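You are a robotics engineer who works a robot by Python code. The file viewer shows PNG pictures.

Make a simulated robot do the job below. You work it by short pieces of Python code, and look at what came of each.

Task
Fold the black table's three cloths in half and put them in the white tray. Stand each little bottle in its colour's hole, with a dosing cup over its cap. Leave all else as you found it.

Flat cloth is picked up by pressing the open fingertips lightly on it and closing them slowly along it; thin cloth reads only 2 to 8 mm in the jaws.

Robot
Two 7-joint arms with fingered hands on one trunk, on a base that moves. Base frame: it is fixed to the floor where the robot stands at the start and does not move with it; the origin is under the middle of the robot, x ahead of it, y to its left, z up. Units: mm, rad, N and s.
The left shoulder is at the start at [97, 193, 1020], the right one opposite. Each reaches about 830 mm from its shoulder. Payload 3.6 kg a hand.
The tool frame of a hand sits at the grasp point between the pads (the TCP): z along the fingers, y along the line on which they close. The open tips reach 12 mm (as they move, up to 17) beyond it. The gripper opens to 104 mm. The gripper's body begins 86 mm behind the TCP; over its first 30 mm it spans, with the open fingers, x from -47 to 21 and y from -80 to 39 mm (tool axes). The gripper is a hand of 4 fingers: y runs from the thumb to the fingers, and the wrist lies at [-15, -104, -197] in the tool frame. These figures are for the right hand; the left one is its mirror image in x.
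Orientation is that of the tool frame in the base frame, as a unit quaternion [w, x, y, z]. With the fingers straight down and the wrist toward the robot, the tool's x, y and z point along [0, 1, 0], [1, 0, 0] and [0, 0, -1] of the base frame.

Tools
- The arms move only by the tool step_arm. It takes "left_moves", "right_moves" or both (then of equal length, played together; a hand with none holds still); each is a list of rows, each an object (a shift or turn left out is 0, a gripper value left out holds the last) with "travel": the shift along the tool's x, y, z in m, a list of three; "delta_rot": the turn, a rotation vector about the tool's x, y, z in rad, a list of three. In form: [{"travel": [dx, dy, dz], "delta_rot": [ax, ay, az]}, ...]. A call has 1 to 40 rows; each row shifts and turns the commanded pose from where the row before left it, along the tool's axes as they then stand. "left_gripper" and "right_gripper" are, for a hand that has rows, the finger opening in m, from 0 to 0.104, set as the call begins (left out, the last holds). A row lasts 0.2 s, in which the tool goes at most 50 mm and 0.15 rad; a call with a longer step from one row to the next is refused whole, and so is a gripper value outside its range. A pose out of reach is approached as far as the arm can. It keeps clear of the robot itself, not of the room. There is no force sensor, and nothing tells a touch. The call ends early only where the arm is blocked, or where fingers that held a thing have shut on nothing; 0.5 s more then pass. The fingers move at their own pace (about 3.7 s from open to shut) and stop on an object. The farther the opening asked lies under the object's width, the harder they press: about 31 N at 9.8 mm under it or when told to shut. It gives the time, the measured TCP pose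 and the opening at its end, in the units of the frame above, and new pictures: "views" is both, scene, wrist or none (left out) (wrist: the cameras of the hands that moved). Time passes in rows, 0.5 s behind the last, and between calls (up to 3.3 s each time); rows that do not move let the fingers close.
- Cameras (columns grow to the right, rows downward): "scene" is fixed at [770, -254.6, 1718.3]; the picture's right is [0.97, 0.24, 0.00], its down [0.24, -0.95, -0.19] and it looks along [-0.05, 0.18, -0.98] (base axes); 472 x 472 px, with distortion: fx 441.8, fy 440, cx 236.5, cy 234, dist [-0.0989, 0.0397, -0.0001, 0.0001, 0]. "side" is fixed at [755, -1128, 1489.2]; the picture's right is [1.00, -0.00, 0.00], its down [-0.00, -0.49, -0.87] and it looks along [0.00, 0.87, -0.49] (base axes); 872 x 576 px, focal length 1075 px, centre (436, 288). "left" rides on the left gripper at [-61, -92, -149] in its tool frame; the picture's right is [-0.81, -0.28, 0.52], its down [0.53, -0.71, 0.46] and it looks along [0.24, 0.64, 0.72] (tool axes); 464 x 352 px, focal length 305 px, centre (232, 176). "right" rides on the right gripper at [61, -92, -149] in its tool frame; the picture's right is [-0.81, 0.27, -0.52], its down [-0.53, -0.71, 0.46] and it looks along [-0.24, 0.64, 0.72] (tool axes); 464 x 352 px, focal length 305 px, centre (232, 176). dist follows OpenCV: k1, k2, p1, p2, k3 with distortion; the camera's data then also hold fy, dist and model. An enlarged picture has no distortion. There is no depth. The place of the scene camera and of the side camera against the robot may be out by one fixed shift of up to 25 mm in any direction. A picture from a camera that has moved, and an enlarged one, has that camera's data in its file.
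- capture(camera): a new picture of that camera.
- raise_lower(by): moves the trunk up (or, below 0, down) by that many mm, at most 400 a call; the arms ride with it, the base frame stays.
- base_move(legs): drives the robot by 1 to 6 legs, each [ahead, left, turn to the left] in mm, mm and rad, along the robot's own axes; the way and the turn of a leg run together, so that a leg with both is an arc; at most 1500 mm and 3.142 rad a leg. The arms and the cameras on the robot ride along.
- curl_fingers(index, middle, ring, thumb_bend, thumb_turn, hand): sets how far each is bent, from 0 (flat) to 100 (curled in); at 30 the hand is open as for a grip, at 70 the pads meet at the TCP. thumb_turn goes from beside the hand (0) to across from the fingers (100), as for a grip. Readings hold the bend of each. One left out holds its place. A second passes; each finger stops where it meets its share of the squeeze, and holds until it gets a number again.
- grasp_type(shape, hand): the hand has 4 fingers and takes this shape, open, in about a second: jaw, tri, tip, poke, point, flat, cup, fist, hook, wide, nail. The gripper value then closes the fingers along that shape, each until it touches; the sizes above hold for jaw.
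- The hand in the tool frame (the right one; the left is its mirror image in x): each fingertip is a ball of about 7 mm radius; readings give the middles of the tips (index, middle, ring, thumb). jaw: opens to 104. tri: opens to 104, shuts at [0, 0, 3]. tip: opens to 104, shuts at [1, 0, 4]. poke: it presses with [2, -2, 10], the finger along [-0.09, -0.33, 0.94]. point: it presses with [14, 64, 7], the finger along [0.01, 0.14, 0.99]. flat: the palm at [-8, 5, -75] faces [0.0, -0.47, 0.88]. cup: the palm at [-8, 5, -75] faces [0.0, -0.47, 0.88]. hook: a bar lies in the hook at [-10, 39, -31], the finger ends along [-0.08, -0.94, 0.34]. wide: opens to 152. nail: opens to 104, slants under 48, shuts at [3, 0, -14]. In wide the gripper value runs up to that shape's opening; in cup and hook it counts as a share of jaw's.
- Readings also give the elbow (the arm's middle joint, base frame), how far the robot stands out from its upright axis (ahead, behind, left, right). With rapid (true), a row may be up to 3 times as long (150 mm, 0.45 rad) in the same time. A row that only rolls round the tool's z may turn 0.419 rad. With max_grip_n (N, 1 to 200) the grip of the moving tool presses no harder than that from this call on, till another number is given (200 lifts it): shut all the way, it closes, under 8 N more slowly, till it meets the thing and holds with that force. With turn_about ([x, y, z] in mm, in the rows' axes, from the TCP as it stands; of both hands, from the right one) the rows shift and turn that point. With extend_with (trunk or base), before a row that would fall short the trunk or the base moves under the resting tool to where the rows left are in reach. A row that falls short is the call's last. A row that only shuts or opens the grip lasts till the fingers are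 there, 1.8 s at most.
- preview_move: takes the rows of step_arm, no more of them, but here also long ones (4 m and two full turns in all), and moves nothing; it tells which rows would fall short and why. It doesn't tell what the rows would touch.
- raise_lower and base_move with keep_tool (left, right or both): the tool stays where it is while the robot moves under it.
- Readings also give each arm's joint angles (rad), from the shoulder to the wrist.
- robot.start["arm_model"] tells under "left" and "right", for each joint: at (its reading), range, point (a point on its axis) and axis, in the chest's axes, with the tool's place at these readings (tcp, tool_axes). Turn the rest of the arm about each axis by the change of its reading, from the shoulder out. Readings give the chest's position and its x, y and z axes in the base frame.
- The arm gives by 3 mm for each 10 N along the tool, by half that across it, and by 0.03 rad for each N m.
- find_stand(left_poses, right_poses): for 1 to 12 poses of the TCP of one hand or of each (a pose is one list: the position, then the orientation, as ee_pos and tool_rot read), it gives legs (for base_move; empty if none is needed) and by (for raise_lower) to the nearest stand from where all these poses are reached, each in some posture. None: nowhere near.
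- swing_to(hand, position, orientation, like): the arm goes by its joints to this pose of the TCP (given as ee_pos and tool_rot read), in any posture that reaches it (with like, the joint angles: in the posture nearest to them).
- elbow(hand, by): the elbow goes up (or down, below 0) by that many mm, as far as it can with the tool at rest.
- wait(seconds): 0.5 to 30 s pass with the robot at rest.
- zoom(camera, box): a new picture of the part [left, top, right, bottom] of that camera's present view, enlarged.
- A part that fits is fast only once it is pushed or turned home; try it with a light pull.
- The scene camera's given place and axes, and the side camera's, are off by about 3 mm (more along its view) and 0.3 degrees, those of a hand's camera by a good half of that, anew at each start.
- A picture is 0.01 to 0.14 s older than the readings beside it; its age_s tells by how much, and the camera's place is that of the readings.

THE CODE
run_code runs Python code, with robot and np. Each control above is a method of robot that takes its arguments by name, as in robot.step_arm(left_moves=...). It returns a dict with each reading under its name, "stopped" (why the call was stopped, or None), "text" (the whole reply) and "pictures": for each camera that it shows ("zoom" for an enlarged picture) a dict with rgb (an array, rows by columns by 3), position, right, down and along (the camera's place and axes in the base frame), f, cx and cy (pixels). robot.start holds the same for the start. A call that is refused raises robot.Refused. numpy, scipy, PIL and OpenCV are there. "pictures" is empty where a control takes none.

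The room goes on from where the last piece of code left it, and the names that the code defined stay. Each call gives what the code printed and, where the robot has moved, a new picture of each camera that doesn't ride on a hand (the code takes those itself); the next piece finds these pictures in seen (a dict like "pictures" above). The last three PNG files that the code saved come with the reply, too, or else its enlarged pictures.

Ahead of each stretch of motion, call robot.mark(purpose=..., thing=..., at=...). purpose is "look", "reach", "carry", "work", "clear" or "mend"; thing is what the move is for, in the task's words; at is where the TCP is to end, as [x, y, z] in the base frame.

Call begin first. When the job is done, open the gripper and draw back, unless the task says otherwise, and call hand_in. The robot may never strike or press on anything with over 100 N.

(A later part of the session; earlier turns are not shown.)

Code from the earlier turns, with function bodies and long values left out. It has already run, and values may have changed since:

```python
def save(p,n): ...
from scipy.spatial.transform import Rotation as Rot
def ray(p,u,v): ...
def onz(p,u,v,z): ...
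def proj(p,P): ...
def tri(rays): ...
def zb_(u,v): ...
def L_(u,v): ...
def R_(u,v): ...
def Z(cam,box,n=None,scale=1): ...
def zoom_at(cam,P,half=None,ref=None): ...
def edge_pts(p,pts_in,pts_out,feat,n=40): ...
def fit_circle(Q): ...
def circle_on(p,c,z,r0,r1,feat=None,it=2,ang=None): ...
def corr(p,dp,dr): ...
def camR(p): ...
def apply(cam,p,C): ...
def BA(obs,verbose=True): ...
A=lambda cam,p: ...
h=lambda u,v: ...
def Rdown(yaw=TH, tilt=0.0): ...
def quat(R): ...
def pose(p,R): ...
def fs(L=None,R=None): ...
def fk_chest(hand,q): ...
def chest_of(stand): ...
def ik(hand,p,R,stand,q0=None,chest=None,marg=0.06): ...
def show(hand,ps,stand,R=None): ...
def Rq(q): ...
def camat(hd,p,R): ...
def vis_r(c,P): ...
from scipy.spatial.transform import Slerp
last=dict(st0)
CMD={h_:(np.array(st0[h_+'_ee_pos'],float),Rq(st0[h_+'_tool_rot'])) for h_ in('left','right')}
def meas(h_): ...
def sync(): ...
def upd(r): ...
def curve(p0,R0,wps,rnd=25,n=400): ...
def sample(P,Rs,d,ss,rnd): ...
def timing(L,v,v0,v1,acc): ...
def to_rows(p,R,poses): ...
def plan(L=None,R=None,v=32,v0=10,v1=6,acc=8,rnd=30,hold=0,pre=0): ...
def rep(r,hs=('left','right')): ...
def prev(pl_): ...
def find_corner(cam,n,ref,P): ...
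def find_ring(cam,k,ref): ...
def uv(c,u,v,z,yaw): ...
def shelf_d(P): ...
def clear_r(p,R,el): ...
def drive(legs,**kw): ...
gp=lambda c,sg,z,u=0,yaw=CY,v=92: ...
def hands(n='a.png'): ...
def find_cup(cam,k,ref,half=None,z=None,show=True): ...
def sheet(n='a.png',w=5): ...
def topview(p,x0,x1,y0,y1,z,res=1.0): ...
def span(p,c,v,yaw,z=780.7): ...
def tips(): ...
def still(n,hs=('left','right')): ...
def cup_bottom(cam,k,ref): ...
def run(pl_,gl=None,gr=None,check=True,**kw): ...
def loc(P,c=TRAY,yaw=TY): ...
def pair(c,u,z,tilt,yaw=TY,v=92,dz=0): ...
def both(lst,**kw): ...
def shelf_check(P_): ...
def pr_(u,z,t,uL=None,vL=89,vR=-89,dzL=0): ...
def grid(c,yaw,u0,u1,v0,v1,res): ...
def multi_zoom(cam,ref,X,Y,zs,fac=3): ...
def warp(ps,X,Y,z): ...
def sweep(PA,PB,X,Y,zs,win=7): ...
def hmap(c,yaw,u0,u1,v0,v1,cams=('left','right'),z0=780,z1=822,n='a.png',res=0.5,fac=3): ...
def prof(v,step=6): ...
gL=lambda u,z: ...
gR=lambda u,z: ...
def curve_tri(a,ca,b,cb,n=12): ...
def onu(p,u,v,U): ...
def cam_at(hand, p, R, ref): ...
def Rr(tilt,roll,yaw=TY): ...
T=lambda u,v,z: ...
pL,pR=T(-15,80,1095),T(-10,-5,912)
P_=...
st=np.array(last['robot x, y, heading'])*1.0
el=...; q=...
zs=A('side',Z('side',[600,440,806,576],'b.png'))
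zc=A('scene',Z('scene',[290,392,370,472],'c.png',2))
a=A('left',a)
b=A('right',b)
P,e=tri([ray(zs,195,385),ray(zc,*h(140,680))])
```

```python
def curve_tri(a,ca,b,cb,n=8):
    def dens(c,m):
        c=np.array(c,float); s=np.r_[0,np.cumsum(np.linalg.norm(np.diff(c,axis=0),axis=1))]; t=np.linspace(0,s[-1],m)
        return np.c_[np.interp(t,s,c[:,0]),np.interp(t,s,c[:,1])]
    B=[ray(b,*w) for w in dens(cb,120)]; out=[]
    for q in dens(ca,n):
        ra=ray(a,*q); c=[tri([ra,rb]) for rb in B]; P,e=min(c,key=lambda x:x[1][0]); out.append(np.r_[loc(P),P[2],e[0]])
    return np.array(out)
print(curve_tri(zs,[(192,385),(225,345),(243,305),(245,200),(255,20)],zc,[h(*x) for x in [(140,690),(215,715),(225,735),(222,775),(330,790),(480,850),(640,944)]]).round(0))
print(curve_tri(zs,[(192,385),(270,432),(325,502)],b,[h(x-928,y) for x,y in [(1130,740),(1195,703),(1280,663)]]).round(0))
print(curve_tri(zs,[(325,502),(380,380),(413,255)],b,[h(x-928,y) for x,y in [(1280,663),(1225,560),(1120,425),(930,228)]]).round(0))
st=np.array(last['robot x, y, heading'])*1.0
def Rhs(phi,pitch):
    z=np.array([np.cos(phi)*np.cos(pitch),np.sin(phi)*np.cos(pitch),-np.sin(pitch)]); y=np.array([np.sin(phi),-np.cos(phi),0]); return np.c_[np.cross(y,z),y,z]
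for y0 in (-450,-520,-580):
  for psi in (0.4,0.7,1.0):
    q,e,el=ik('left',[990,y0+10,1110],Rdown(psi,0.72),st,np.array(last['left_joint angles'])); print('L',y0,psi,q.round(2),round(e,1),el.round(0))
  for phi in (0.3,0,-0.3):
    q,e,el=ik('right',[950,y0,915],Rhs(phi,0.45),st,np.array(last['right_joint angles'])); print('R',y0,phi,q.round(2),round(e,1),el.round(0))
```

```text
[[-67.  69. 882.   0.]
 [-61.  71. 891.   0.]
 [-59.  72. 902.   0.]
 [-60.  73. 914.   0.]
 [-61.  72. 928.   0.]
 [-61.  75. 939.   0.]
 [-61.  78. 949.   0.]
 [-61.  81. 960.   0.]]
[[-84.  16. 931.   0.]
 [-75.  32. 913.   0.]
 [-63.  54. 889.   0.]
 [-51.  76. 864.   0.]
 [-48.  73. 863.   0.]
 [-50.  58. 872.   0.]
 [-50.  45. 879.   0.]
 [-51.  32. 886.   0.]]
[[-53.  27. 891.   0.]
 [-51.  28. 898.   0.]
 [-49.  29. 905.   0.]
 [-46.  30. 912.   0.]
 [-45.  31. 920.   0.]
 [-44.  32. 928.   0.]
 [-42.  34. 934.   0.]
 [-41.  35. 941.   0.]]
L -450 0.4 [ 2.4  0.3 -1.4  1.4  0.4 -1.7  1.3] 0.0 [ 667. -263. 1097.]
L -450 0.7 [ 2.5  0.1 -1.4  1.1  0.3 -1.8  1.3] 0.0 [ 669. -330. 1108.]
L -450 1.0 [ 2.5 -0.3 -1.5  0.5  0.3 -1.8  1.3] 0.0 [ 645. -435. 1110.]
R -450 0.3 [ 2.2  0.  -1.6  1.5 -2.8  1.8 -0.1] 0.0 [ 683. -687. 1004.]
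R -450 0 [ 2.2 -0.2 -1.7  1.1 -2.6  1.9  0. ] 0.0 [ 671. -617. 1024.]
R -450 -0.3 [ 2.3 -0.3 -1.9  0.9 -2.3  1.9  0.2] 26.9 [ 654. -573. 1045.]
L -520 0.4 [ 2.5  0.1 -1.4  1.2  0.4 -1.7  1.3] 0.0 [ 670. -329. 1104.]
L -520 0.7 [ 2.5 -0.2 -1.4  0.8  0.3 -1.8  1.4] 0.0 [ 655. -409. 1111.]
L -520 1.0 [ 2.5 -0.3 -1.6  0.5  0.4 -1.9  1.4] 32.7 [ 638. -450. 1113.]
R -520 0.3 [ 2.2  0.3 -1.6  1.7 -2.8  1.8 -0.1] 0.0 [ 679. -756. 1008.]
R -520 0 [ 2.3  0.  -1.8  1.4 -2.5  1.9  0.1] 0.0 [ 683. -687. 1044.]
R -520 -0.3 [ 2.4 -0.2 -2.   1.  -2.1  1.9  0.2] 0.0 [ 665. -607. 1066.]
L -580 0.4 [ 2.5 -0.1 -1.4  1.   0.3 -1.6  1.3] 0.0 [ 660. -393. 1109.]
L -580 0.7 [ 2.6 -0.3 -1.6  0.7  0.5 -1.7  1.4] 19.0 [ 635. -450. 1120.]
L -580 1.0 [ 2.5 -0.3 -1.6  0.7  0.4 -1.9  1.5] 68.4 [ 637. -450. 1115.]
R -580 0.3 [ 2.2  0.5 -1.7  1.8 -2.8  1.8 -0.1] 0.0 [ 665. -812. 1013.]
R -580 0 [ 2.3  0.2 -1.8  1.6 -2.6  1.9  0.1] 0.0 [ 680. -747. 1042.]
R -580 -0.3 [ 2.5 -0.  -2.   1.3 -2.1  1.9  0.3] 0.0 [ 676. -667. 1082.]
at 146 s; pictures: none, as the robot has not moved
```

```python
def segd(A_,B_): return np.min(np.linalg.norm(A_[:,None]-B_[None],axis=2))
def body(hand,p,R,el):
    s=1 if hand=='right' else -1
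    w=p+R@np.array([-15*s,-104,-197.]); k=p+R@np.array([-12*s,-10,-95.]); c=p+R@np.array([61*s,-92,-149.])
    return np.vstack([np.linspace(el,w,12),np.linspace(w,k,6)]),c[None]
res=[]
qL0=np.array(last['left_joint angles']); qR0=np.array(last['right_joint angles'])
for x0 in (990,1020):
 for y0 in (-440,-470,-500,-530):
  for psi in (0.45,0.6,0.75):
    pl=np.array([x0,y0,1120.]); RL=Rdown(psi,0.72); qL,eL,elL=ik('left',pl,RL,st,qL0,marg=0.12)
    if eL>1: continue
    g=pl+Rot.from_euler('z',psi).apply([-42,-26,-192])
    for phi in (0.1,-0.05,-0.2):
      for pitch in (0.2,0.45):
        RR=Rhs(phi,pitch); qR,eR,elR=ik('right',g,RR,st,qR0,marg=0.12)
        if eR>1: continue
        bl,cl=body('left',pl,RL,elL); br,cr=body('right',g,RR,elR)
        res.append((round(np.degrees(phi-(psi-1.34))),x0,y0,psi,phi,pitch,round(segd(bl,br)),round(min(segd(bl,cr),segd(br,cl))),round(segd(cl,cr)),qL.round(1).tolist(),qR.round(1).tolist()))
for x in sorted(res)[:45]: print(x)
```

```text
(22, 990, -500, 0.75, -0.2, 0.2, 137, 208, 279, [2.5, -0.2, -1.4, 0.7, 0.3, -1.8, 1.3], [2.4, -0.1, -2.1, 1.2, -2.4, 1.9, 0.4])
(22, 990, -500, 0.75, -0.2, 0.45, 120, 176, 255, [2.5, -0.2, -1.4, 0.7, 0.3, -1.8, 1.3], [2.4, -0.1, -2.0, 1.1, -2.3, 1.9, 0.2])
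(22, 990, -470, 0.75, -0.2, 0.2, 146, 201, 279, [2.5, -0.1, -1.4, 0.9, 0.3, -1.8, 1.3], [2.4, -0.2, -2.1, 1.0, -2.4, 1.9, 0.4])
(22, 990, -470, 0.75, -0.2, 0.45, 125, 176, 255, [2.5, -0.1, -1.4, 0.9, 0.3, -1.8, 1.3], [2.4, -0.2, -1.9, 1.0, -2.3, 1.9, 0.1])
(22, 990, -440, 0.75, -0.2, 0.45, 131, 176, 255, [2.5, 0.0, -1.4, 1.0, 0.3, -1.8, 1.3], [2.3, -0.3, -1.9, 0.9, -2.4, 1.9, 0.0])
(22, 1020, -470, 0.75, -0.2, 0.2, 162, 210, 279, [2.5, -0.2, -1.4, 0.6, 0.3, -1.6, 1.3], [2.2, -0.2, -1.8, 0.8, -2.7, 1.9, 0.1])
(22, 1020, -470, 0.75, -0.2, 0.45, 142, 176, 255, [2.5, -0.2, -1.4, 0.6, 0.3, -1.6, 1.3], [2.2, -0.2, -1.6, 0.8, -2.7, 1.9, -0.1])
(31, 990, -530, 0.6, -0.2, 0.2, 138, 197, 267, [2.5, -0.2, -1.4, 0.8, 0.3, -1.7, 1.3], [2.5, -0.1, -2.2, 1.3, -2.3, 1.9, 0.5])
(31, 990, -530, 0.6, -0.2, 0.45, 123, 173, 245, [2.5, -0.2, -1.4, 0.8, 0.3, -1.7, 1.3], [2.4, 0.0, -2.0, 1.3, -2.3, 1.9, 0.2])
(31, 990, -500, 0.6, -0.2, 0.2, 145, 192, 267, [2.5, -0.1, -1.4, 1.0, 0.3, -1.8, 1.3], [2.4, -0.1, -2.2, 1.2, -2.3, 1.9, 0.4])
(31, 990, -500, 0.6, -0.2, 0.45, 126, 173, 245, [2.5, -0.1, -1.4, 1.0, 0.3, -1.8, 1.3], [2.4, -0.1, -2.0, 1.2, -2.2, 1.9, 0.2])
(31, 990, -500, 0.75, -0.05, 0.2, 157, 191, 267, [2.5, -0.2, -1.4, 0.7, 0.3, -1.8, 1.3], [2.4, 0.0, -2.0, 1.4, -2.6, 1.9, 0.3])
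(31, 990, -500, 0.75, -0.05, 0.45, 136, 173, 245, [2.5, -0.2, -1.4, 0.7, 0.3, -1.8, 1.3], [2.3, 0.1, -1.8, 1.3, -2.5, 1.9, 0.1])
(31, 990, -470, 0.6, -0.2, 0.2, 151, 189, 267, [2.5, 0.0, -1.4, 1.1, 0.3, -1.8, 1.3], [2.4, -0.2, -2.1, 1.1, -2.3, 1.9, 0.4])
(31, 990, -470, 0.6, -0.2, 0.45, 129, 173, 245, [2.5, 0.0, -1.4, 1.1, 0.3, -1.8, 1.3], [2.4, -0.2, -2.0, 1.0, -2.2, 1.9, 0.2])
(31, 990, -470, 0.75, -0.05, 0.2, 163, 185, 267, [2.5, -0.1, -1.4, 0.9, 0.3, -1.8, 1.3], [2.3, -0.1, -2.0, 1.3, -2.6, 1.9, 0.3])
(31, 990, -470, 0.75, -0.05, 0.45, 139, 173, 245, [2.5, -0.1, -1.4, 0.9, 0.3, -1.8, 1.3], [2.3, -0.0, -1.8, 1.2, -2.5, 1.9, 0.1])
(31, 990, -440, 0.75, -0.05, 0.2, 168, 182, 267, [2.5, 0.0, -1.4, 1.0, 0.3, -1.8, 1.3], [2.3, -0.2, -1.9, 1.1, -2.6, 1.9, 0.3])
(31, 990, -440, 0.75, -0.05, 0.45, 140, 173, 245, [2.5, 0.0, -1.4, 1.0, 0.3, -1.8, 1.3], [2.3, -0.1, -1.8, 1.1, -2.5, 1.9, 0.0])
(31, 1020, -500, 0.6, -0.2, 0.2, 165, 207, 267, [2.5, -0.2, -1.4, 0.8, 0.3, -1.6, 1.3], [2.3, -0.1, -1.9, 1.0, -2.6, 1.9, 0.2])
(31, 1020, -500, 0.6, -0.2, 0.45, 141, 173, 245, [2.5, -0.2, -1.4, 0.8, 0.3, -1.6, 1.3], [2.3, -0.1, -1.8, 1.0, -2.5, 1.9, -0.0])
(31, 1020, -470, 0.6, -0.2, 0.2, 174, 205, 267, [2.5, -0.0, -1.4, 0.9, 0.3, -1.7, 1.3], [2.2, -0.2, -1.8, 0.9, -2.7, 1.9, 0.2])
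(31, 1020, -470, 0.6, -0.2, 0.45, 147, 173, 245, [2.5, -0.0, -1.4, 0.9, 0.3, -1.7, 1.3], [2.2, -0.2, -1.7, 0.8, -2.7, 1.9, -0.1])
(31, 1020, -470, 0.75, -0.05, 0.2, 166, 206, 267, [2.5, -0.2, -1.4, 0.6, 0.3, -1.6, 1.3], [2.2, -0.1, -1.9, 1.1, -2.7, 1.8, 0.2])
(31, 1020, -470, 0.75, -0.05, 0.45, 147, 173, 245, [2.5, -0.2, -1.4, 0.6, 0.3, -1.6, 1.3], [2.2, -0.1, -1.6, 1.1, -2.7, 1.8, -0.1])
(31, 1020, -440, 0.75, -0.05, 0.2, 170, 200, 267, [2.5, -0.1, -1.4, 0.8, 0.3, -1.7, 1.3], [2.2, -0.2, -1.9, 1.0, -2.7, 1.8, 0.2])
(31, 1020, -440, 0.75, -0.05, 0.45, 146, 173, 245, [2.5, -0.1, -1.4, 0.8, 0.3, -1.7, 1.3], [2.2, -0.2, -1.6, 0.9, -2.7, 1.8, -0.1])
(40, 990, -530, 0.45, -0.2, 0.2, 146, 186, 255, [2.5, -0.1, -1.4, 1.1, 0.4, -1.7, 1.3], [2.5, -0.1, -2.2, 1.3, -2.3, 1.9, 0.5])
(40, 990, -530, 0.45, -0.2, 0.45, 129, 170, 233, [2.5, -0.1, -1.4, 1.1, 0.4, -1.7, 1.3], [2.5, -0.0, -2.0, 1.3, -2.2, 1.9, 0.2])
(40, 990, -530, 0.6, -0.05, 0.2, 162, 182, 255, [2.5, -0.2, -1.4, 0.8, 0.3, -1.7, 1.3], [2.4, 0.1, -2.0, 1.5, -2.6, 1.9, 0.4])
(40, 990, -530, 0.6, -0.05, 0.45, 142, 170, 233, [2.5, -0.2, -1.4, 0.8, 0.3, -1.7, 1.3], [2.4, 0.1, -1.9, 1.5, -2.5, 1.9, 0.1])
(40, 990, -500, 0.45, -0.2, 0.2, 151, 183, 255, [2.5, 0.0, -1.4, 1.2, 0.4, -1.7, 1.3], [2.5, -0.2, -2.2, 1.2, -2.3, 1.9, 0.5])
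(40, 990, -500, 0.45, -0.2, 0.45, 131, 170, 233, [2.5, 0.0, -1.4, 1.2, 0.4, -1.7, 1.3], [2.5, -0.1, -2.0, 1.2, -2.2, 1.9, 0.2])
(40, 990, -500, 0.6, -0.05, 0.2, 164, 178, 255, [2.5, -0.1, -1.4, 1.0, 0.3, -1.8, 1.3], [2.4, 0.0, -2.0, 1.4, -2.5, 1.9, 0.4])
(40, 990, -500, 0.6, -0.05, 0.45, 141, 170, 233, [2.5, -0.1, -1.4, 1.0, 0.3, -1.8, 1.3], [2.4, 0.1, -1.9, 1.4, -2.4, 1.9, 0.1])
(40, 990, -500, 0.75, 0.1, 0.2, 173, 178, 255, [2.5, -0.2, -1.4, 0.7, 0.3, -1.8, 1.3], [2.3, 0.1, -1.9, 1.5, -2.7, 1.8, 0.3])
(40, 990, -500, 0.75, 0.1, 0.45, 153, 170, 233, [2.5, -0.2, -1.4, 0.7, 0.3, -1.8, 1.3], [2.2, 0.2, -1.6, 1.5, -2.7, 1.9, -0.1])
(40, 990, -470, 0.45, -0.2, 0.2, 156, 182, 255, [2.5, 0.1, -1.4, 1.3, 0.4, -1.7, 1.3], [2.4, -0.2, -2.2, 1.1, -2.3, 1.9, 0.4])
(40, 990, -470, 0.45, -0.2, 0.45, 133, 170, 233, [2.5, 0.1, -1.4, 1.3, 0.4, -1.7, 1.3], [2.4, -0.2, -2.0, 1.1, -2.2, 1.9, 0.2])
(40, 990, -470, 0.6, -0.05, 0.2, 167, 176, 255, [2.5, 0.0, -1.4, 1.1, 0.3, -1.8, 1.3], [2.4, -0.1, -2.0, 1.3, -2.5, 1.9, 0.4])
(40, 990, -470, 0.6, -0.05, 0.45, 142, 170, 233, [2.5, 0.0, -1.4, 1.1, 0.3, -1.8, 1.3], [2.4, -0.0, -1.9, 1.3, -2.4, 1.9, 0.1])
(40, 990, -470, 0.75, 0.1, 0.2, 177, 173, 255, [2.5, -0.1, -1.4, 0.9, 0.3, -1.8, 1.3], [2.3, 0.1, -1.9, 1.4, -2.7, 1.8, 0.3])
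(40, 990, -470, 0.75, 0.1, 0.45, 151, 169, 233, [2.5, -0.1, -1.4, 0.9, 0.3, -1.8, 1.3], [2.2, 0.1, -1.6, 1.4, -2.7, 1.9, -0.1])
(40, 990, -440, 0.6, -0.05, 0.2, 171, 174, 255, [2.5, 0.1, -1.4, 1.2, 0.3, -1.8, 1.3], [2.3, -0.2, -2.0, 1.2, -2.5, 1.9, 0.3])
(40, 990, -440, 0.6, -0.05, 0.45, 142, 170, 233, [2.5, 0.1, -1.4, 1.2, 0.3, -1.8, 1.3], [2.3, -0.1, -1.8, 1.1, -2.5, 1.9, 0.1])
at 146 s; pictures: none, as the robot has not moved
```

```python
RL=Rdown(0.72,0.72); RR=Rhs(0.0,0.28)
mid=lambda R0,R1,t: Slerp([0,1],Rot.from_matrix(np.array([R0,R1])))(t).as_matrix()
pl=np.array([1018,-460,1118.]); pg=np.array([918,-500,945.])
P_=plan(L=[(CMD['left'][0]+[5,0,15],mid(CMD['left'][1],RL,0.15)),(pl,RL)],R=[(np.array([945,-555,935.]),mid(CMD['right'][1],RR,0.3)),(pg,RR)],v=27,v0=8,v1=5,acc=5)
qL,qR=qL0,qR0; o=[]
for (p1,R1),(p2,R2) in zip(P_['left'],P_['right']):
    qL,eL,elL=ik('left',p1,R1,st,qL); qR,eR,elR=ik('right',p2,R2,st,qR)
    bl,cl=body('left',p1,R1,elL); br,cr=body('right',p2,R2,elR); o.append((round(segd(bl,br)),round(min(segd(bl,cr),segd(br,cl)))))
print(o)
robot.mark(purpose='mend',thing='cream cloth',at=[float(x) for x in pg])
r=run(P_,gr=44)
hands()
```

```text
[(273, 207), (273, 205), (272, 203), (273, 199), (272, 193), (260, 184), (242, 169), (226, 157), (211, 146), (195, 136), (179, 126), (161, 119), (143, 114), (127, 114), (116, 119), (108, 122), (105, 124)]
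Traceback (most recent call last):
  File "code88", line 11, in <module>
    r=run(P_,gr=44)
  File "code30", line 7, in run
    if not t.startswith('every row is in reach'): raise RuntimeError(t)
                                                  ^^^^^^^^^^^^^^^^^^^^^
RuntimeError: right hand would fall short: row 6, 7, 8, 9, 10, 11, 12 (row 6: joint 5 at its end (1 is at the shoulder); short by 8.0 mm and 0.087 rad; another posture of the arm reaches the last pose; with extend_with the robot looks for a place from which the rows are in reach)
left fingertips at the last pose, as now bent (base frame): [[1025.0, -462.0, 1116.0], [1013.0, -448.0, 1116.0], [999.0, -438.0, 1119.0], [1013.0, -463.0, 1109.0]]
right fingertips at the last pose, as now bent (base frame): [[924.0, -531.0, 950.0], [918.0, -531.0, 934.0], [910.0, -531.0, 919.0], [921.0, -466.0, 945.0]]
at 146 s; pictures: scene, side
```

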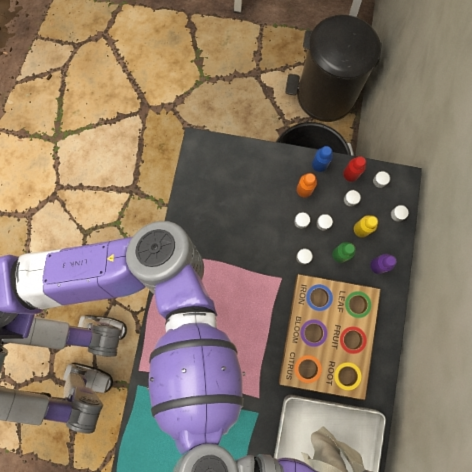

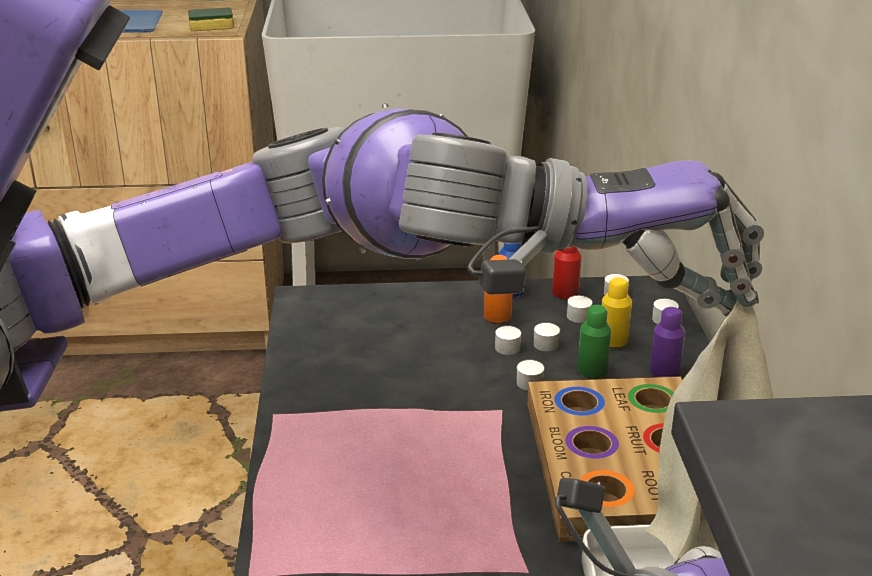

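```python
def trace(P_):
    qL,qR=np.array(last['left_joint angles']),np.array(last['right_joint angles']); o=[]
    st=np.array(last['robot x, y, heading'])*1.0
    for (p1,R1),(p2,R2) in zip(P_['left'],P_['right']):
        qL,eL,elL=ik('left',p1,R1,st,qL); qR,eR,elR=ik('right',p2,R2,st,qR)
        bl,cl=body('left',p1,R1,elL); br,cr=body('right',p2,R2,elR); o.append((round(segd(bl,br)),round(min(segd(bl,cr),segd(br,cl))),round(qR[4],1),round(qR[5],1)))
    return o
def pv(P_): return robot.preview_move(**{k+'_moves':to_rows(*CMD[k],ps) for k,ps in P_.items()})['text'].split('\n')[0][:230]
for (phi,pitch,mp,mpit) in [(0.1,0.45,0.7,0.75),(0.15,0.55,0.8,0.8),(0.05,0.5,0.6,0.9),(0.2,0.4,0.8,0.8)]:
    RL=Rdown(0.72,0.72); RR=Rhs(phi,pitch)
    pl=np.array([1025,-455,1122.]); pg=np.array([942,-505,940.])
    P_=plan(L=[(CMD['left'][0]+[8,0,18],mid(CMD['left'][1],RL,0.25)),(pl,RL)],R=[(np.array([960,-560,930.]),Rhs(mp,mpit)),(pg,RR)],v=27,v0=8,v1=5,acc=5)
    print(phi,pitch,trace(P_)); print(pv(P_))
print(CMD['right'][1].round(2).tolist())
```

```text
0.1 0.45 [(272, 204, np.float64(-2.3), np.float64(0.5)), (270, 199, np.float64(-2.4), np.float64(0.6)), (266, 191, np.float64(-2.5), np.float64(0.7)), (260, 182, np.float64(-2.5), np.float64(0.8)), (243, 171, np.float64(-2.6), np.float64(1.0)), (224, 159, np.float64(-2.6), np.float64(1.1)), (206, 148, np.float64(-2.6), np.float64(1.3)), (187, 137, np.float64(-2.6), np.float64(1.4)), (170, 126, np.float64(-2.6), np.float64(1.5)), (161, 120, np.float64(-2.7), np.float64(1.6)), (152, 123, np.float64(-2.8), np.float64(1.7)), (142, 118, np.float64(-2.8), np.float64(1.8)), (133, 116, np.float64(-2.8), np.float64(1.9)), (128, 119, np.float64(-2.8), np.float64(1.9)), (126, 123, np.float64(-2.7), np.float64(1.9)), (126, 128, np.float64(-2.6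), np.float64(1.9)), (124, 132, np.float64(-2.6), np.float64(1.9))]
every row is in reach
0.15 0.55 [(272, 204, np.float64(-2.3), np.float64(0.5)), (269, 198, np.float64(-2.4), np.float64(0.6)), (265, 190, np.float64(-2.4), np.float64(0.7)), (257, 180, np.float64(-2.5), np.float64(0.8)), (239, 168, np.float64(-2.5), np.float64(1.0)), (218, 155, np.float64(-2.5), np.float64(1.1)), (198, 143, np.float64(-2.5), np.float64(1.3)), (176, 130, np.float64(-2.5), np.float64(1.4)), (161, 120, np.float64(-2.6), np.float64(1.5)), (151, 116, np.float64(-2.7), np.float64(1.6)), (140, 117, np.float64(-2.7), np.float64(1.7)), (129, 114, np.float64(-2.8), np.float64(1.8)), (119, 114, np.float64(-2.8), np.float64(1.9)), (114, 117, np.float64(-2.8), np.float64(1.9)), (112, 122, np.float64(-2.7), np.float64(1.9)), (113, 125, np.float64(-2.6), np.float64(1.9)), (113, 129, np.float64(-2.6), np.float64(1.9))]
every row is in reach
0.05 0.5 [(271, 204, np.float64(-2.3), np.float64(0.5)), (268, 197, np.float64(-2.4), np.float64(0.6)), (264, 189, np.float64(-2.4), np.float64(0.7)), (256, 178, np.float64(-2.5), np.float64(0.8)), (237, 166, np.float64(-2.5), np.float64(1.0)), (218, 153, np.float64(-2.5), np.float64(1.1)), (197, 139, np.float64(-2.5), np.float64(1.3)), (178, 126, np.float64(-2.5), np.float64(1.4)), (159, 115, np.float64(-2.5), np.float64(1.5)), (140, 107, np.float64(-2.5), np.float64(1.6)), (133, 107, np.float64(-2.6), np.float64(1.7)), (128, 110, np.float64(-2.6), np.float64(1.8)), (122, 120, np.float64(-2.7), np.float64(1.9)), (118, 120, np.float64(-2.8), np.float64(1.9)), (116, 121, np.float64(-2.7), np.float64(1.9)), (117, 126, np.float64(-2.6), np.float64(1.9)), (117, 130, np.float64(-2.5), np.float64(1.9)), (116, 134, np.float64(-2.5), np.float64(1.9)), (114, 137, np.float64(-2.5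), np.float64(1.9))]
every row is in reach
0.2 0.4 [(272, 204, np.float64(-2.3), np.float64(0.5)), (269, 198, np.float64(-2.4), np.float64(0.6)), (265, 190, np.float64(-2.4), np.float64(0.7)), (257, 179, np.float64(-2.5), np.float64(0.8)), (239, 168, np.float64(-2.5), np.float64(1.0)), (218, 155, np.float64(-2.5), np.float64(1.1)), (198, 143, np.float64(-2.5), np.float64(1.3)), (176, 129, np.float64(-2.5), np.float64(1.4)), (166, 123, np.float64(-2.6), np.float64(1.5)), (161, 121, np.float64(-2.7), np.float64(1.6)), (155, 120, np.float64(-2.8), np.float64(1.7)), (149, 116, np.float64(-2.8), np.float64(1.7)), (142, 115, np.float64(-2.8), np.float64(1.8)), (137, 116, np.float64(-2.8), np.float64(1.9)), (135, 118, np.float64(-2.8), np.float64(1.9)), (135, 121, np.float64(-2.8), np.float64(1.9)), (135, 124, np.float64(-2.8), np.float64(1.9))]
every row is in reach
[[-0.03, 0.97, 0.25], [0.58, -0.19, 0.79], [0.81, 0.17, -0.56]]
at 146 s; pictures: scene, side
```

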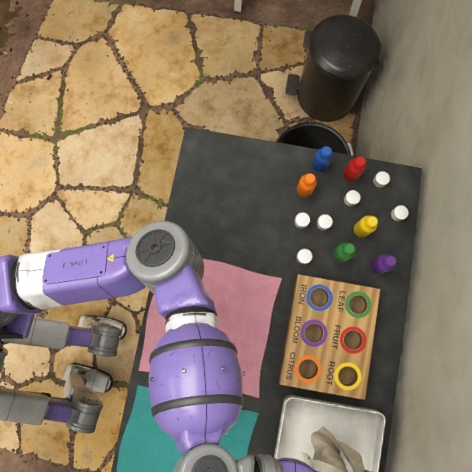

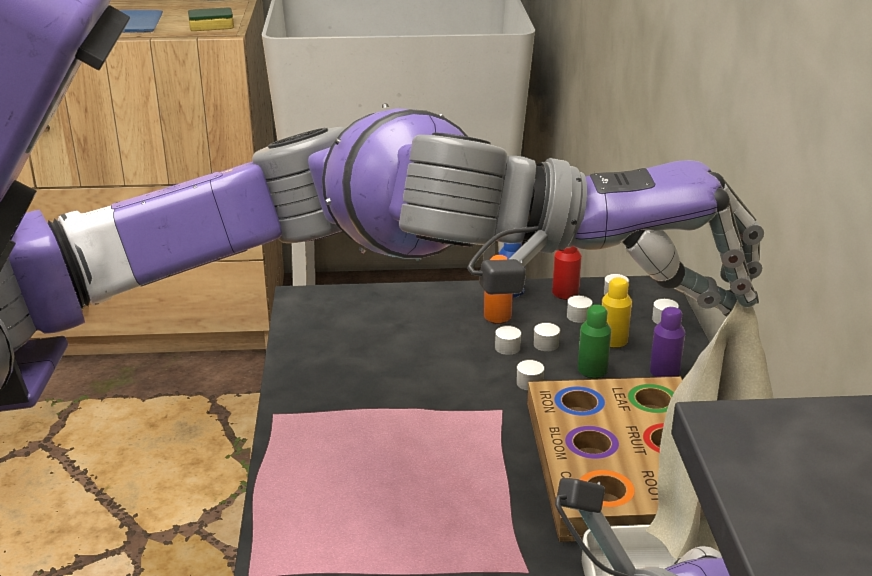

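```python
RL=Rdown(0.72,0.72); RR=Rhs(0.1,0.36)
pl=np.array([1028,-452,1124.]); pg=np.array([947,-500,930.])
P_=plan(L=[(CMD['left'][0]+[8,0,20],mid(CMD['left'][1],RL,0.25)),(pl,RL)],R=[(np.array([962,-560,922.]),Rhs(0.62,0.75)),(pg,RR)],v=27,v0=8,v1=5,acc=5)
print([x[:2] for x in trace(P_)])
robot.mark(purpose='mend',thing='cream cloth',at=[float(x) for x in pg])
r=run(P_,gr=44)
hands()
```

```text
[(272, 205), (270, 200), (268, 193), (263, 185), (247, 175), (230, 165), (213, 155), (197, 146), (181, 138), (171, 131), (166, 131), (160, 134), (155, 130), (150, 130), (149, 133), (150, 138), (150, 141), (149, 144)]
t 150.2 stopped None
  left [1026.7 -450.8 1124.7] err [-1.3  1.2  0.7] rot [-3. -1.  2.] open 0.0 el [659.0, -386.0, 1121.0]
  right [ 946.7 -499.6  930.4] err [-0.3  0.4  0.4] rot [-5.  3.  2.] open 44.5 el [683.0, -693.0, 1032.0]
at 150 s; pictures: scene, side, a.png
```

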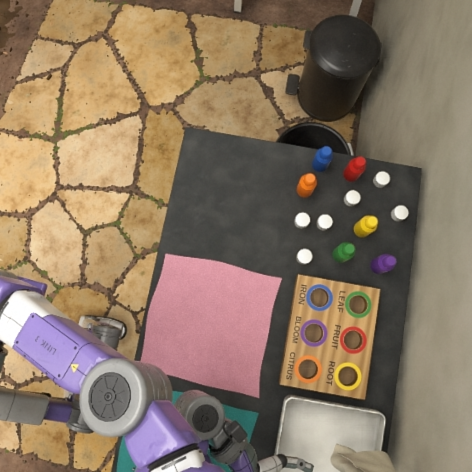

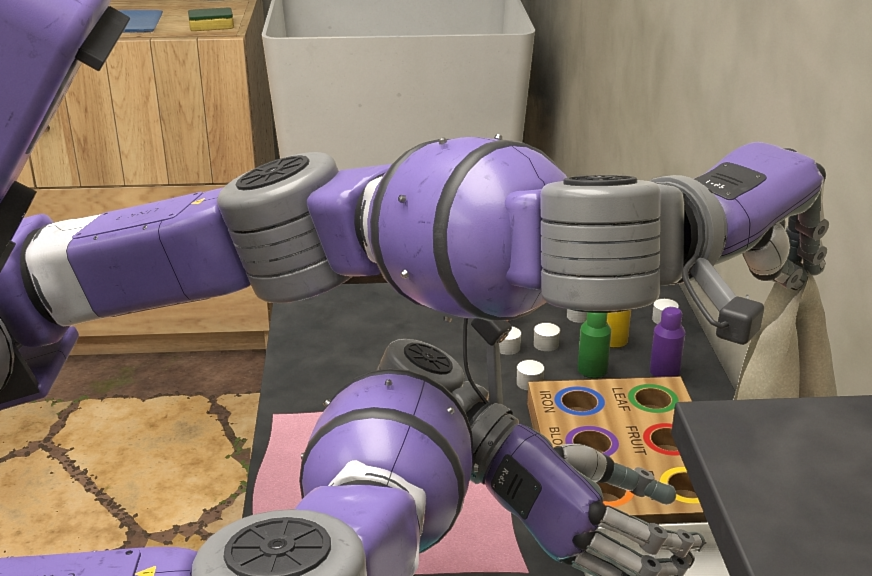

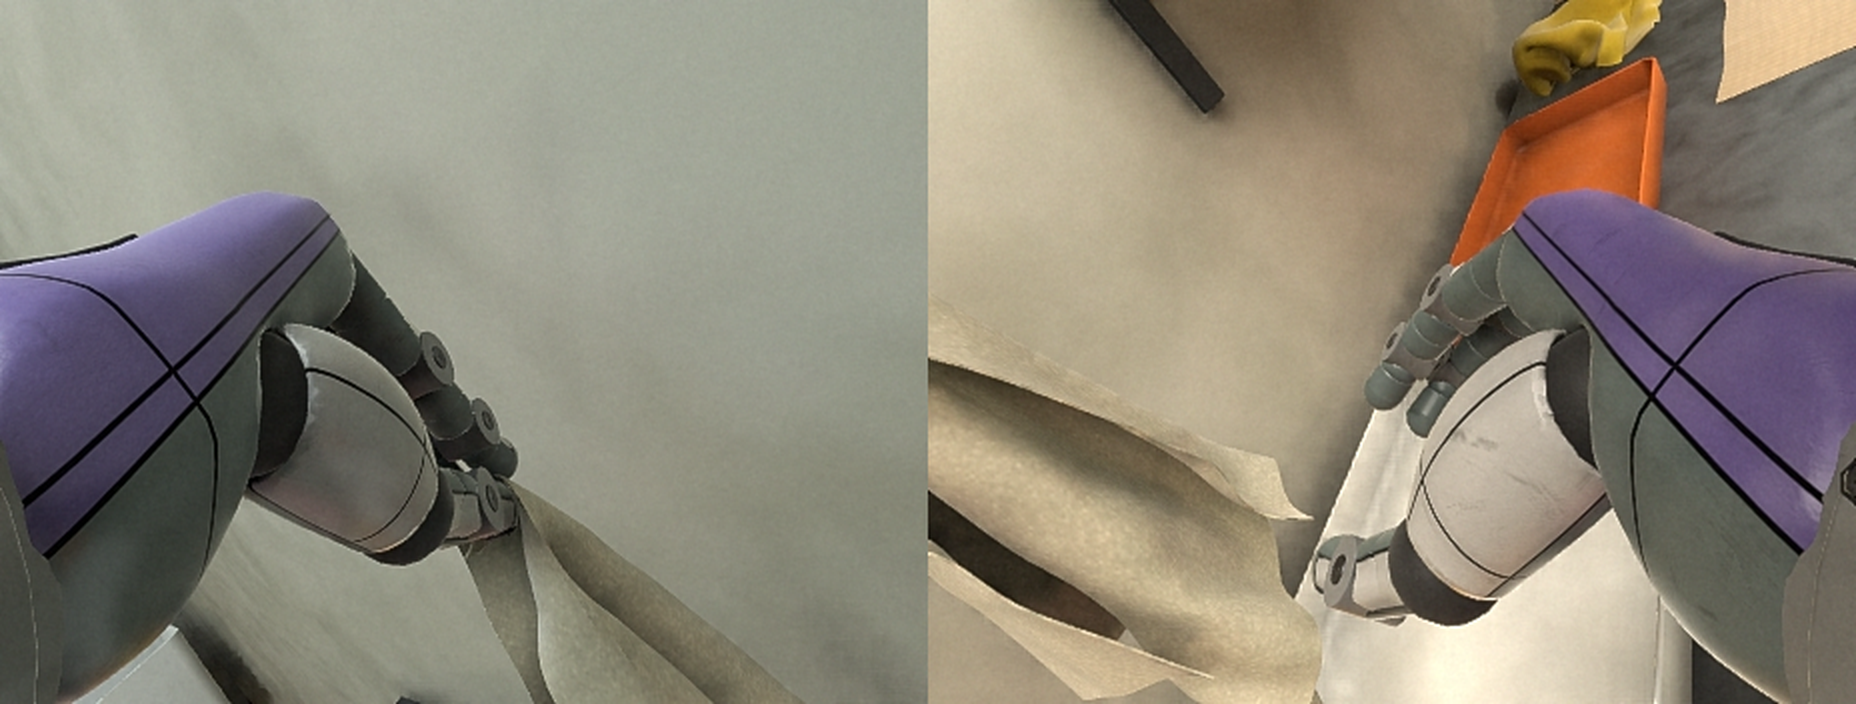

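```python
a,b=hands(); b=A('right',b); zr=A('right',Z('right',[60,180,260,332],'b.png',2)); zc=A('scene',Z('scene',[300,392,400,472],'c.png',1.5))
pL_,RL_=meas('left'); pred=pL_+Rot.from_euler('z',0.72).apply([-52,-10.5,-214]); print(pred,proj(b,pred)*2+[928,0],proj(zc,pred))
```

```text
[ 994.5 -493.   910.7] [1312.9  518.4] [151.3 506.7]
at 150 s; pictures: a.png, b.png, c.png
```

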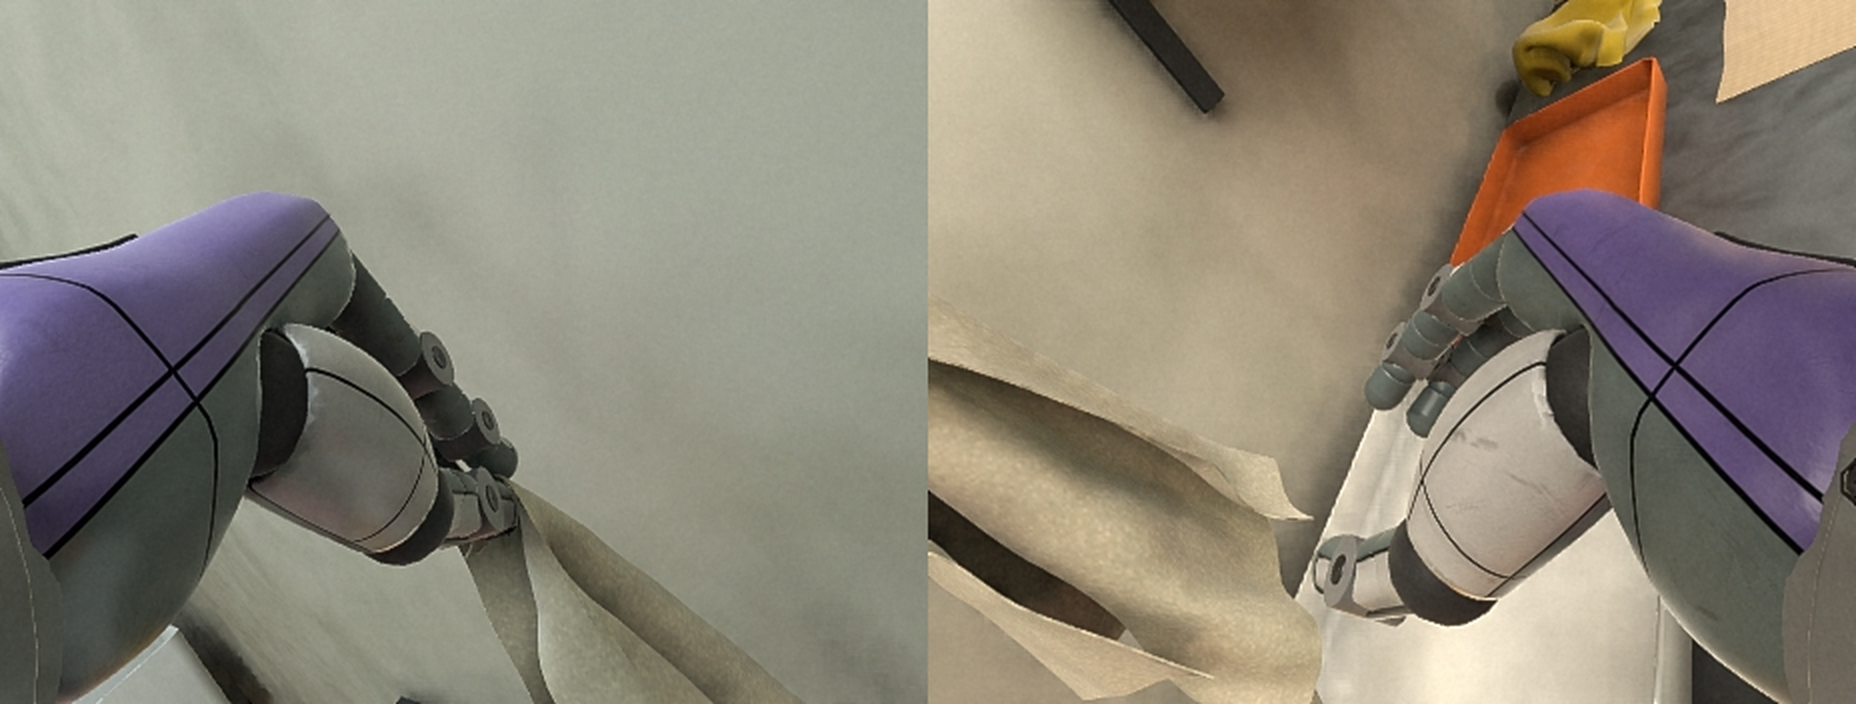

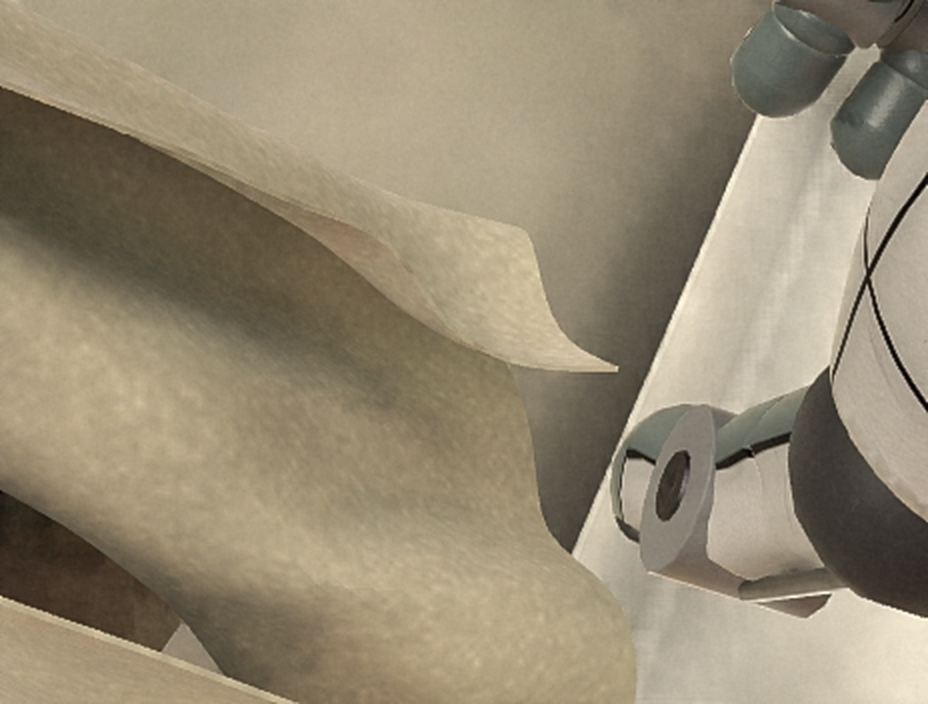

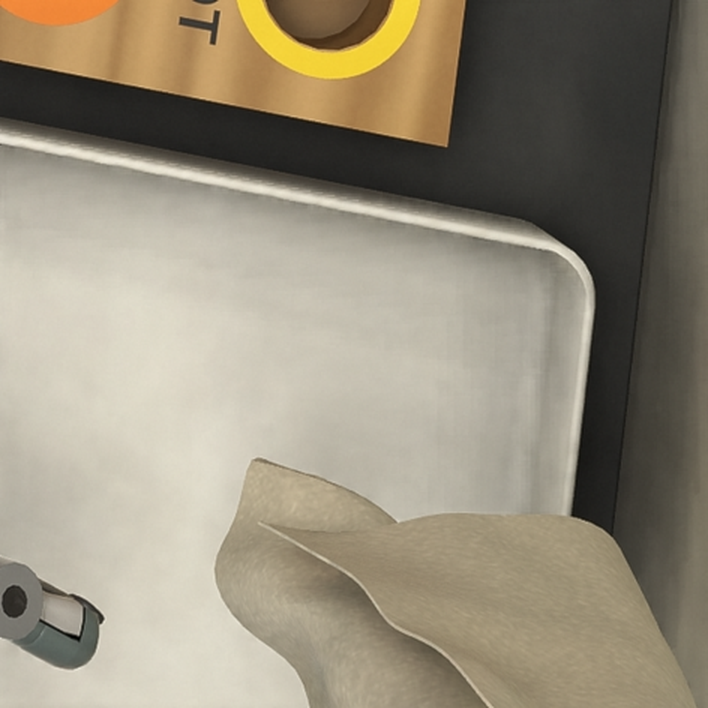

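```python
g=np.array([1013,-500,932.]); RR=Rhs(0.0,0.36)
robot.mark(purpose='reach',thing='cream cloth corner',at=[float(x) for x in g])
P_=plan(R=[(g,RR)],v=20,v0=8,v1=5,acc=5)
r=run(P_,gr=40)
Z('right',[60,180,260,332],'b.png',2)
```

```text
t 152.0 stopped None
  right [1012.7 -499.6  931.3] err [-0.3  0.4 -0.7] rot [-2.  1. -1.] open 41.3 el [676.0, -641.0, 1028.0]
at 152 s; pictures: scene, side, b.png
```

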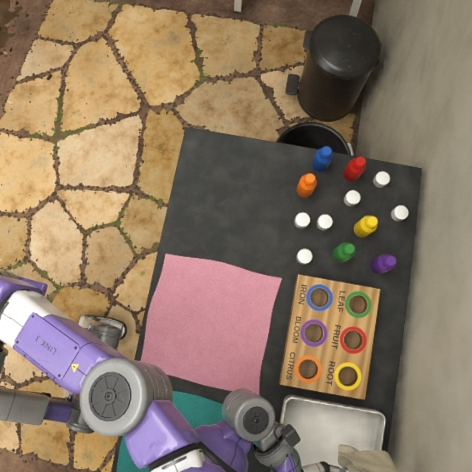

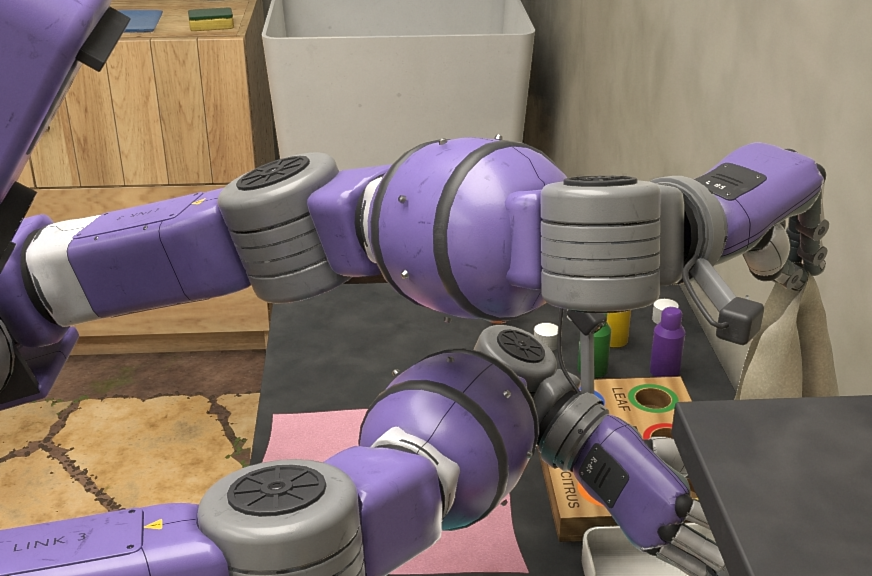

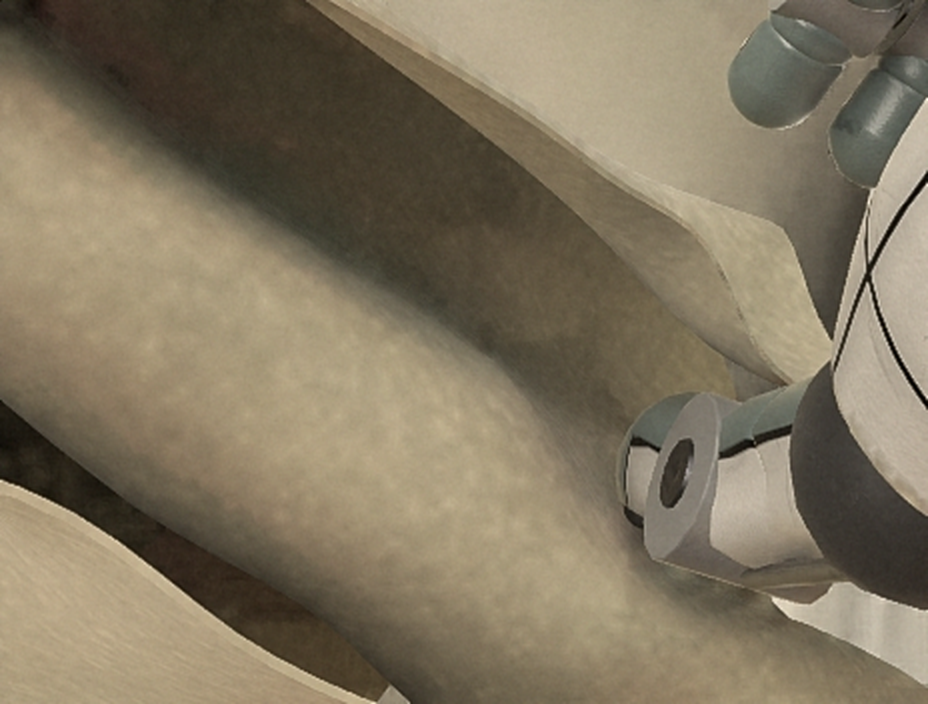

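```python
r=run(still(7,('right',)),gr=0,max_grip_n=9)
print(last['right_fingertips'],last['right_bend'])
Z('right',[60,180,260,332],'b.png',2)
```

```text
t 156.8 stopped None
  right [1012.8 -500.   931.7] err [-0.2  0.  -0.3] rot [-2. -0. -1.] open 0.0 el [676.0, -642.0, 1028.0]
[[6.7, 2.7, 3.2], [-11.8, 1.9, 4.8], [-28.4, -0.5, -0.1], [-1.0, -7.6, 4.4]] [69.0, 71.0, 72.0, 70.0, 100.0]
at 157 s; pictures: scene, side, b.png
```

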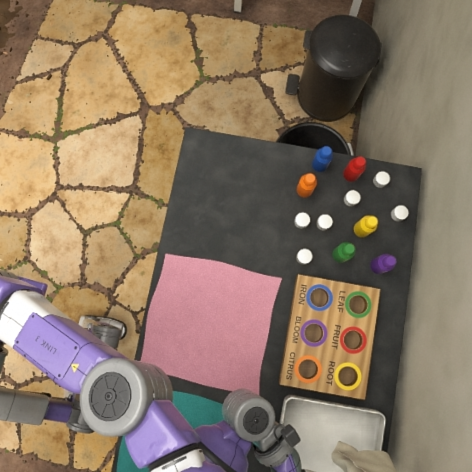

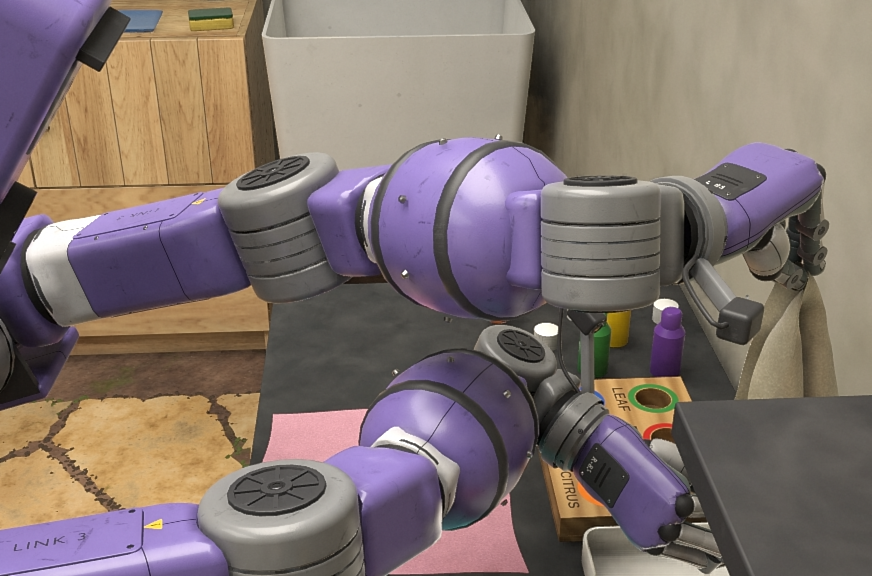

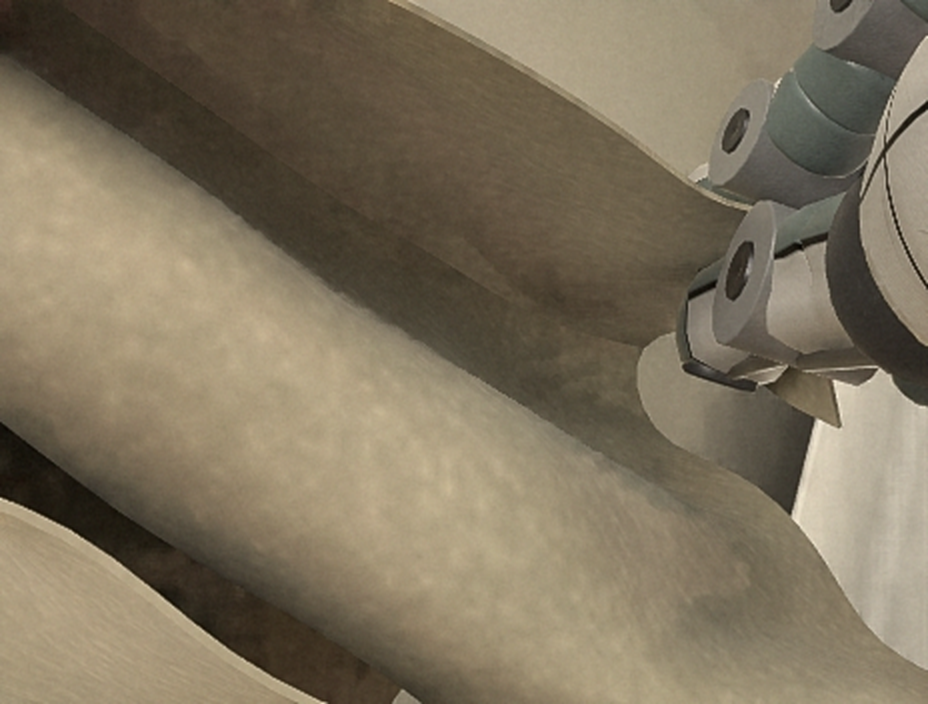

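```python
pL0,RL0=CMD['left']; pR0,RR0=CMD['right']
pL1,pR1=T(-55,99,1046),T(-55,-99,1046); R1=Rr(.72,0)
m0,m1=(pL0+pR0)/2,(pL1+pR1)/2; d0,d1=pL0-pR0,pL1-pR1
Lw,Rw=[],[]
for t in (0.25,0.5,0.75,1):
    d=d0*(1-t)+d1*t; d*= (196 if t<1 else 198)/np.linalg.norm(d); m=m0+(m1-m0)*t+[0,0,10*np.sin(np.pi*t)]
    Lw.append((m+d/2,mid(RL0,R1,min(1,t*1.15)))); Rw.append((m-d/2,mid(RR0,R1,t)))
P_=plan(L=Lw,R=Rw,v=26,v0=8,v1=6,acc=5)
print([tuple(float(y) for y in x) for x in trace(P_)]); print(pv(P_),shelf_check(P_))
```

```text
[(157.0, 181.0, -2.7, 1.8), (159.0, 178.0, -2.7, 1.8), (162.0, 174.0, -2.7, 1.8), (165.0, 170.0, -2.7, 1.8), (169.0, 163.0, -2.7, 1.7), (171.0, 156.0, -2.7, 1.7), (172.0, 146.0, -2.7, 1.7), (171.0, 137.0, -2.7, 1.6), (170.0, 130.0, -2.7, 1.6), (167.0, 125.0, -2.7, 1.5), (165.0, 120.0, -2.7, 1.5), (168.0, 114.0, -2.7, 1.4), (176.0, 114.0, -2.7, 1.3), (187.0, 119.0, -2.7, 1.2), (196.0, 124.0, -2.7, 1.2), (205.0, 132.0, -2.7, 1.1), (214.0, 140.0, -2.6, 1.0), (220.0, 146.0, -2.6, 1.0), (221.0, 150.0, -2.6, 1.0), (222.0, 153.0, -2.6, 0.9)]
every row is in reach 100.29181558006566
at 157 s; pictures: scene, side
```

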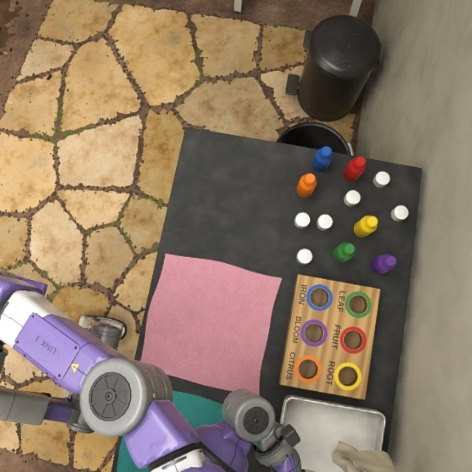

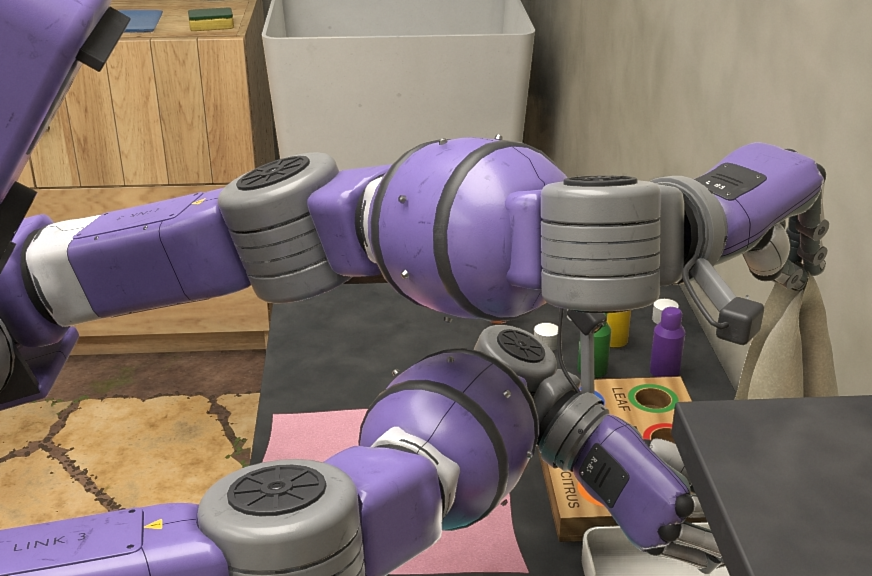

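```python
robot.mark(purpose='work',thing='cream cloth',at=[float(x) for x in (pL1+pR1)/2])
r=run(P_)
a,b=hands(); zs=A('side',Z('side',[600,400,866,576],'b.png'))
```

```text
t 161.2 stopped None
  left [ 946.5 -425.9 1046.1] err [-0.7  1.2  0.1] rot [-1. -1.  8.] open 0.0 el [635.0, -161.0, 1060.0]
  right [ 958.  -624.5 1045.8] err [ 0.1  0.3 -0.2] rot [ 0.  4. -3.] open 0.0 el [596.0, -895.0, 1131.0]
at 161 s; pictures: scene, side, a.png, b.png
```

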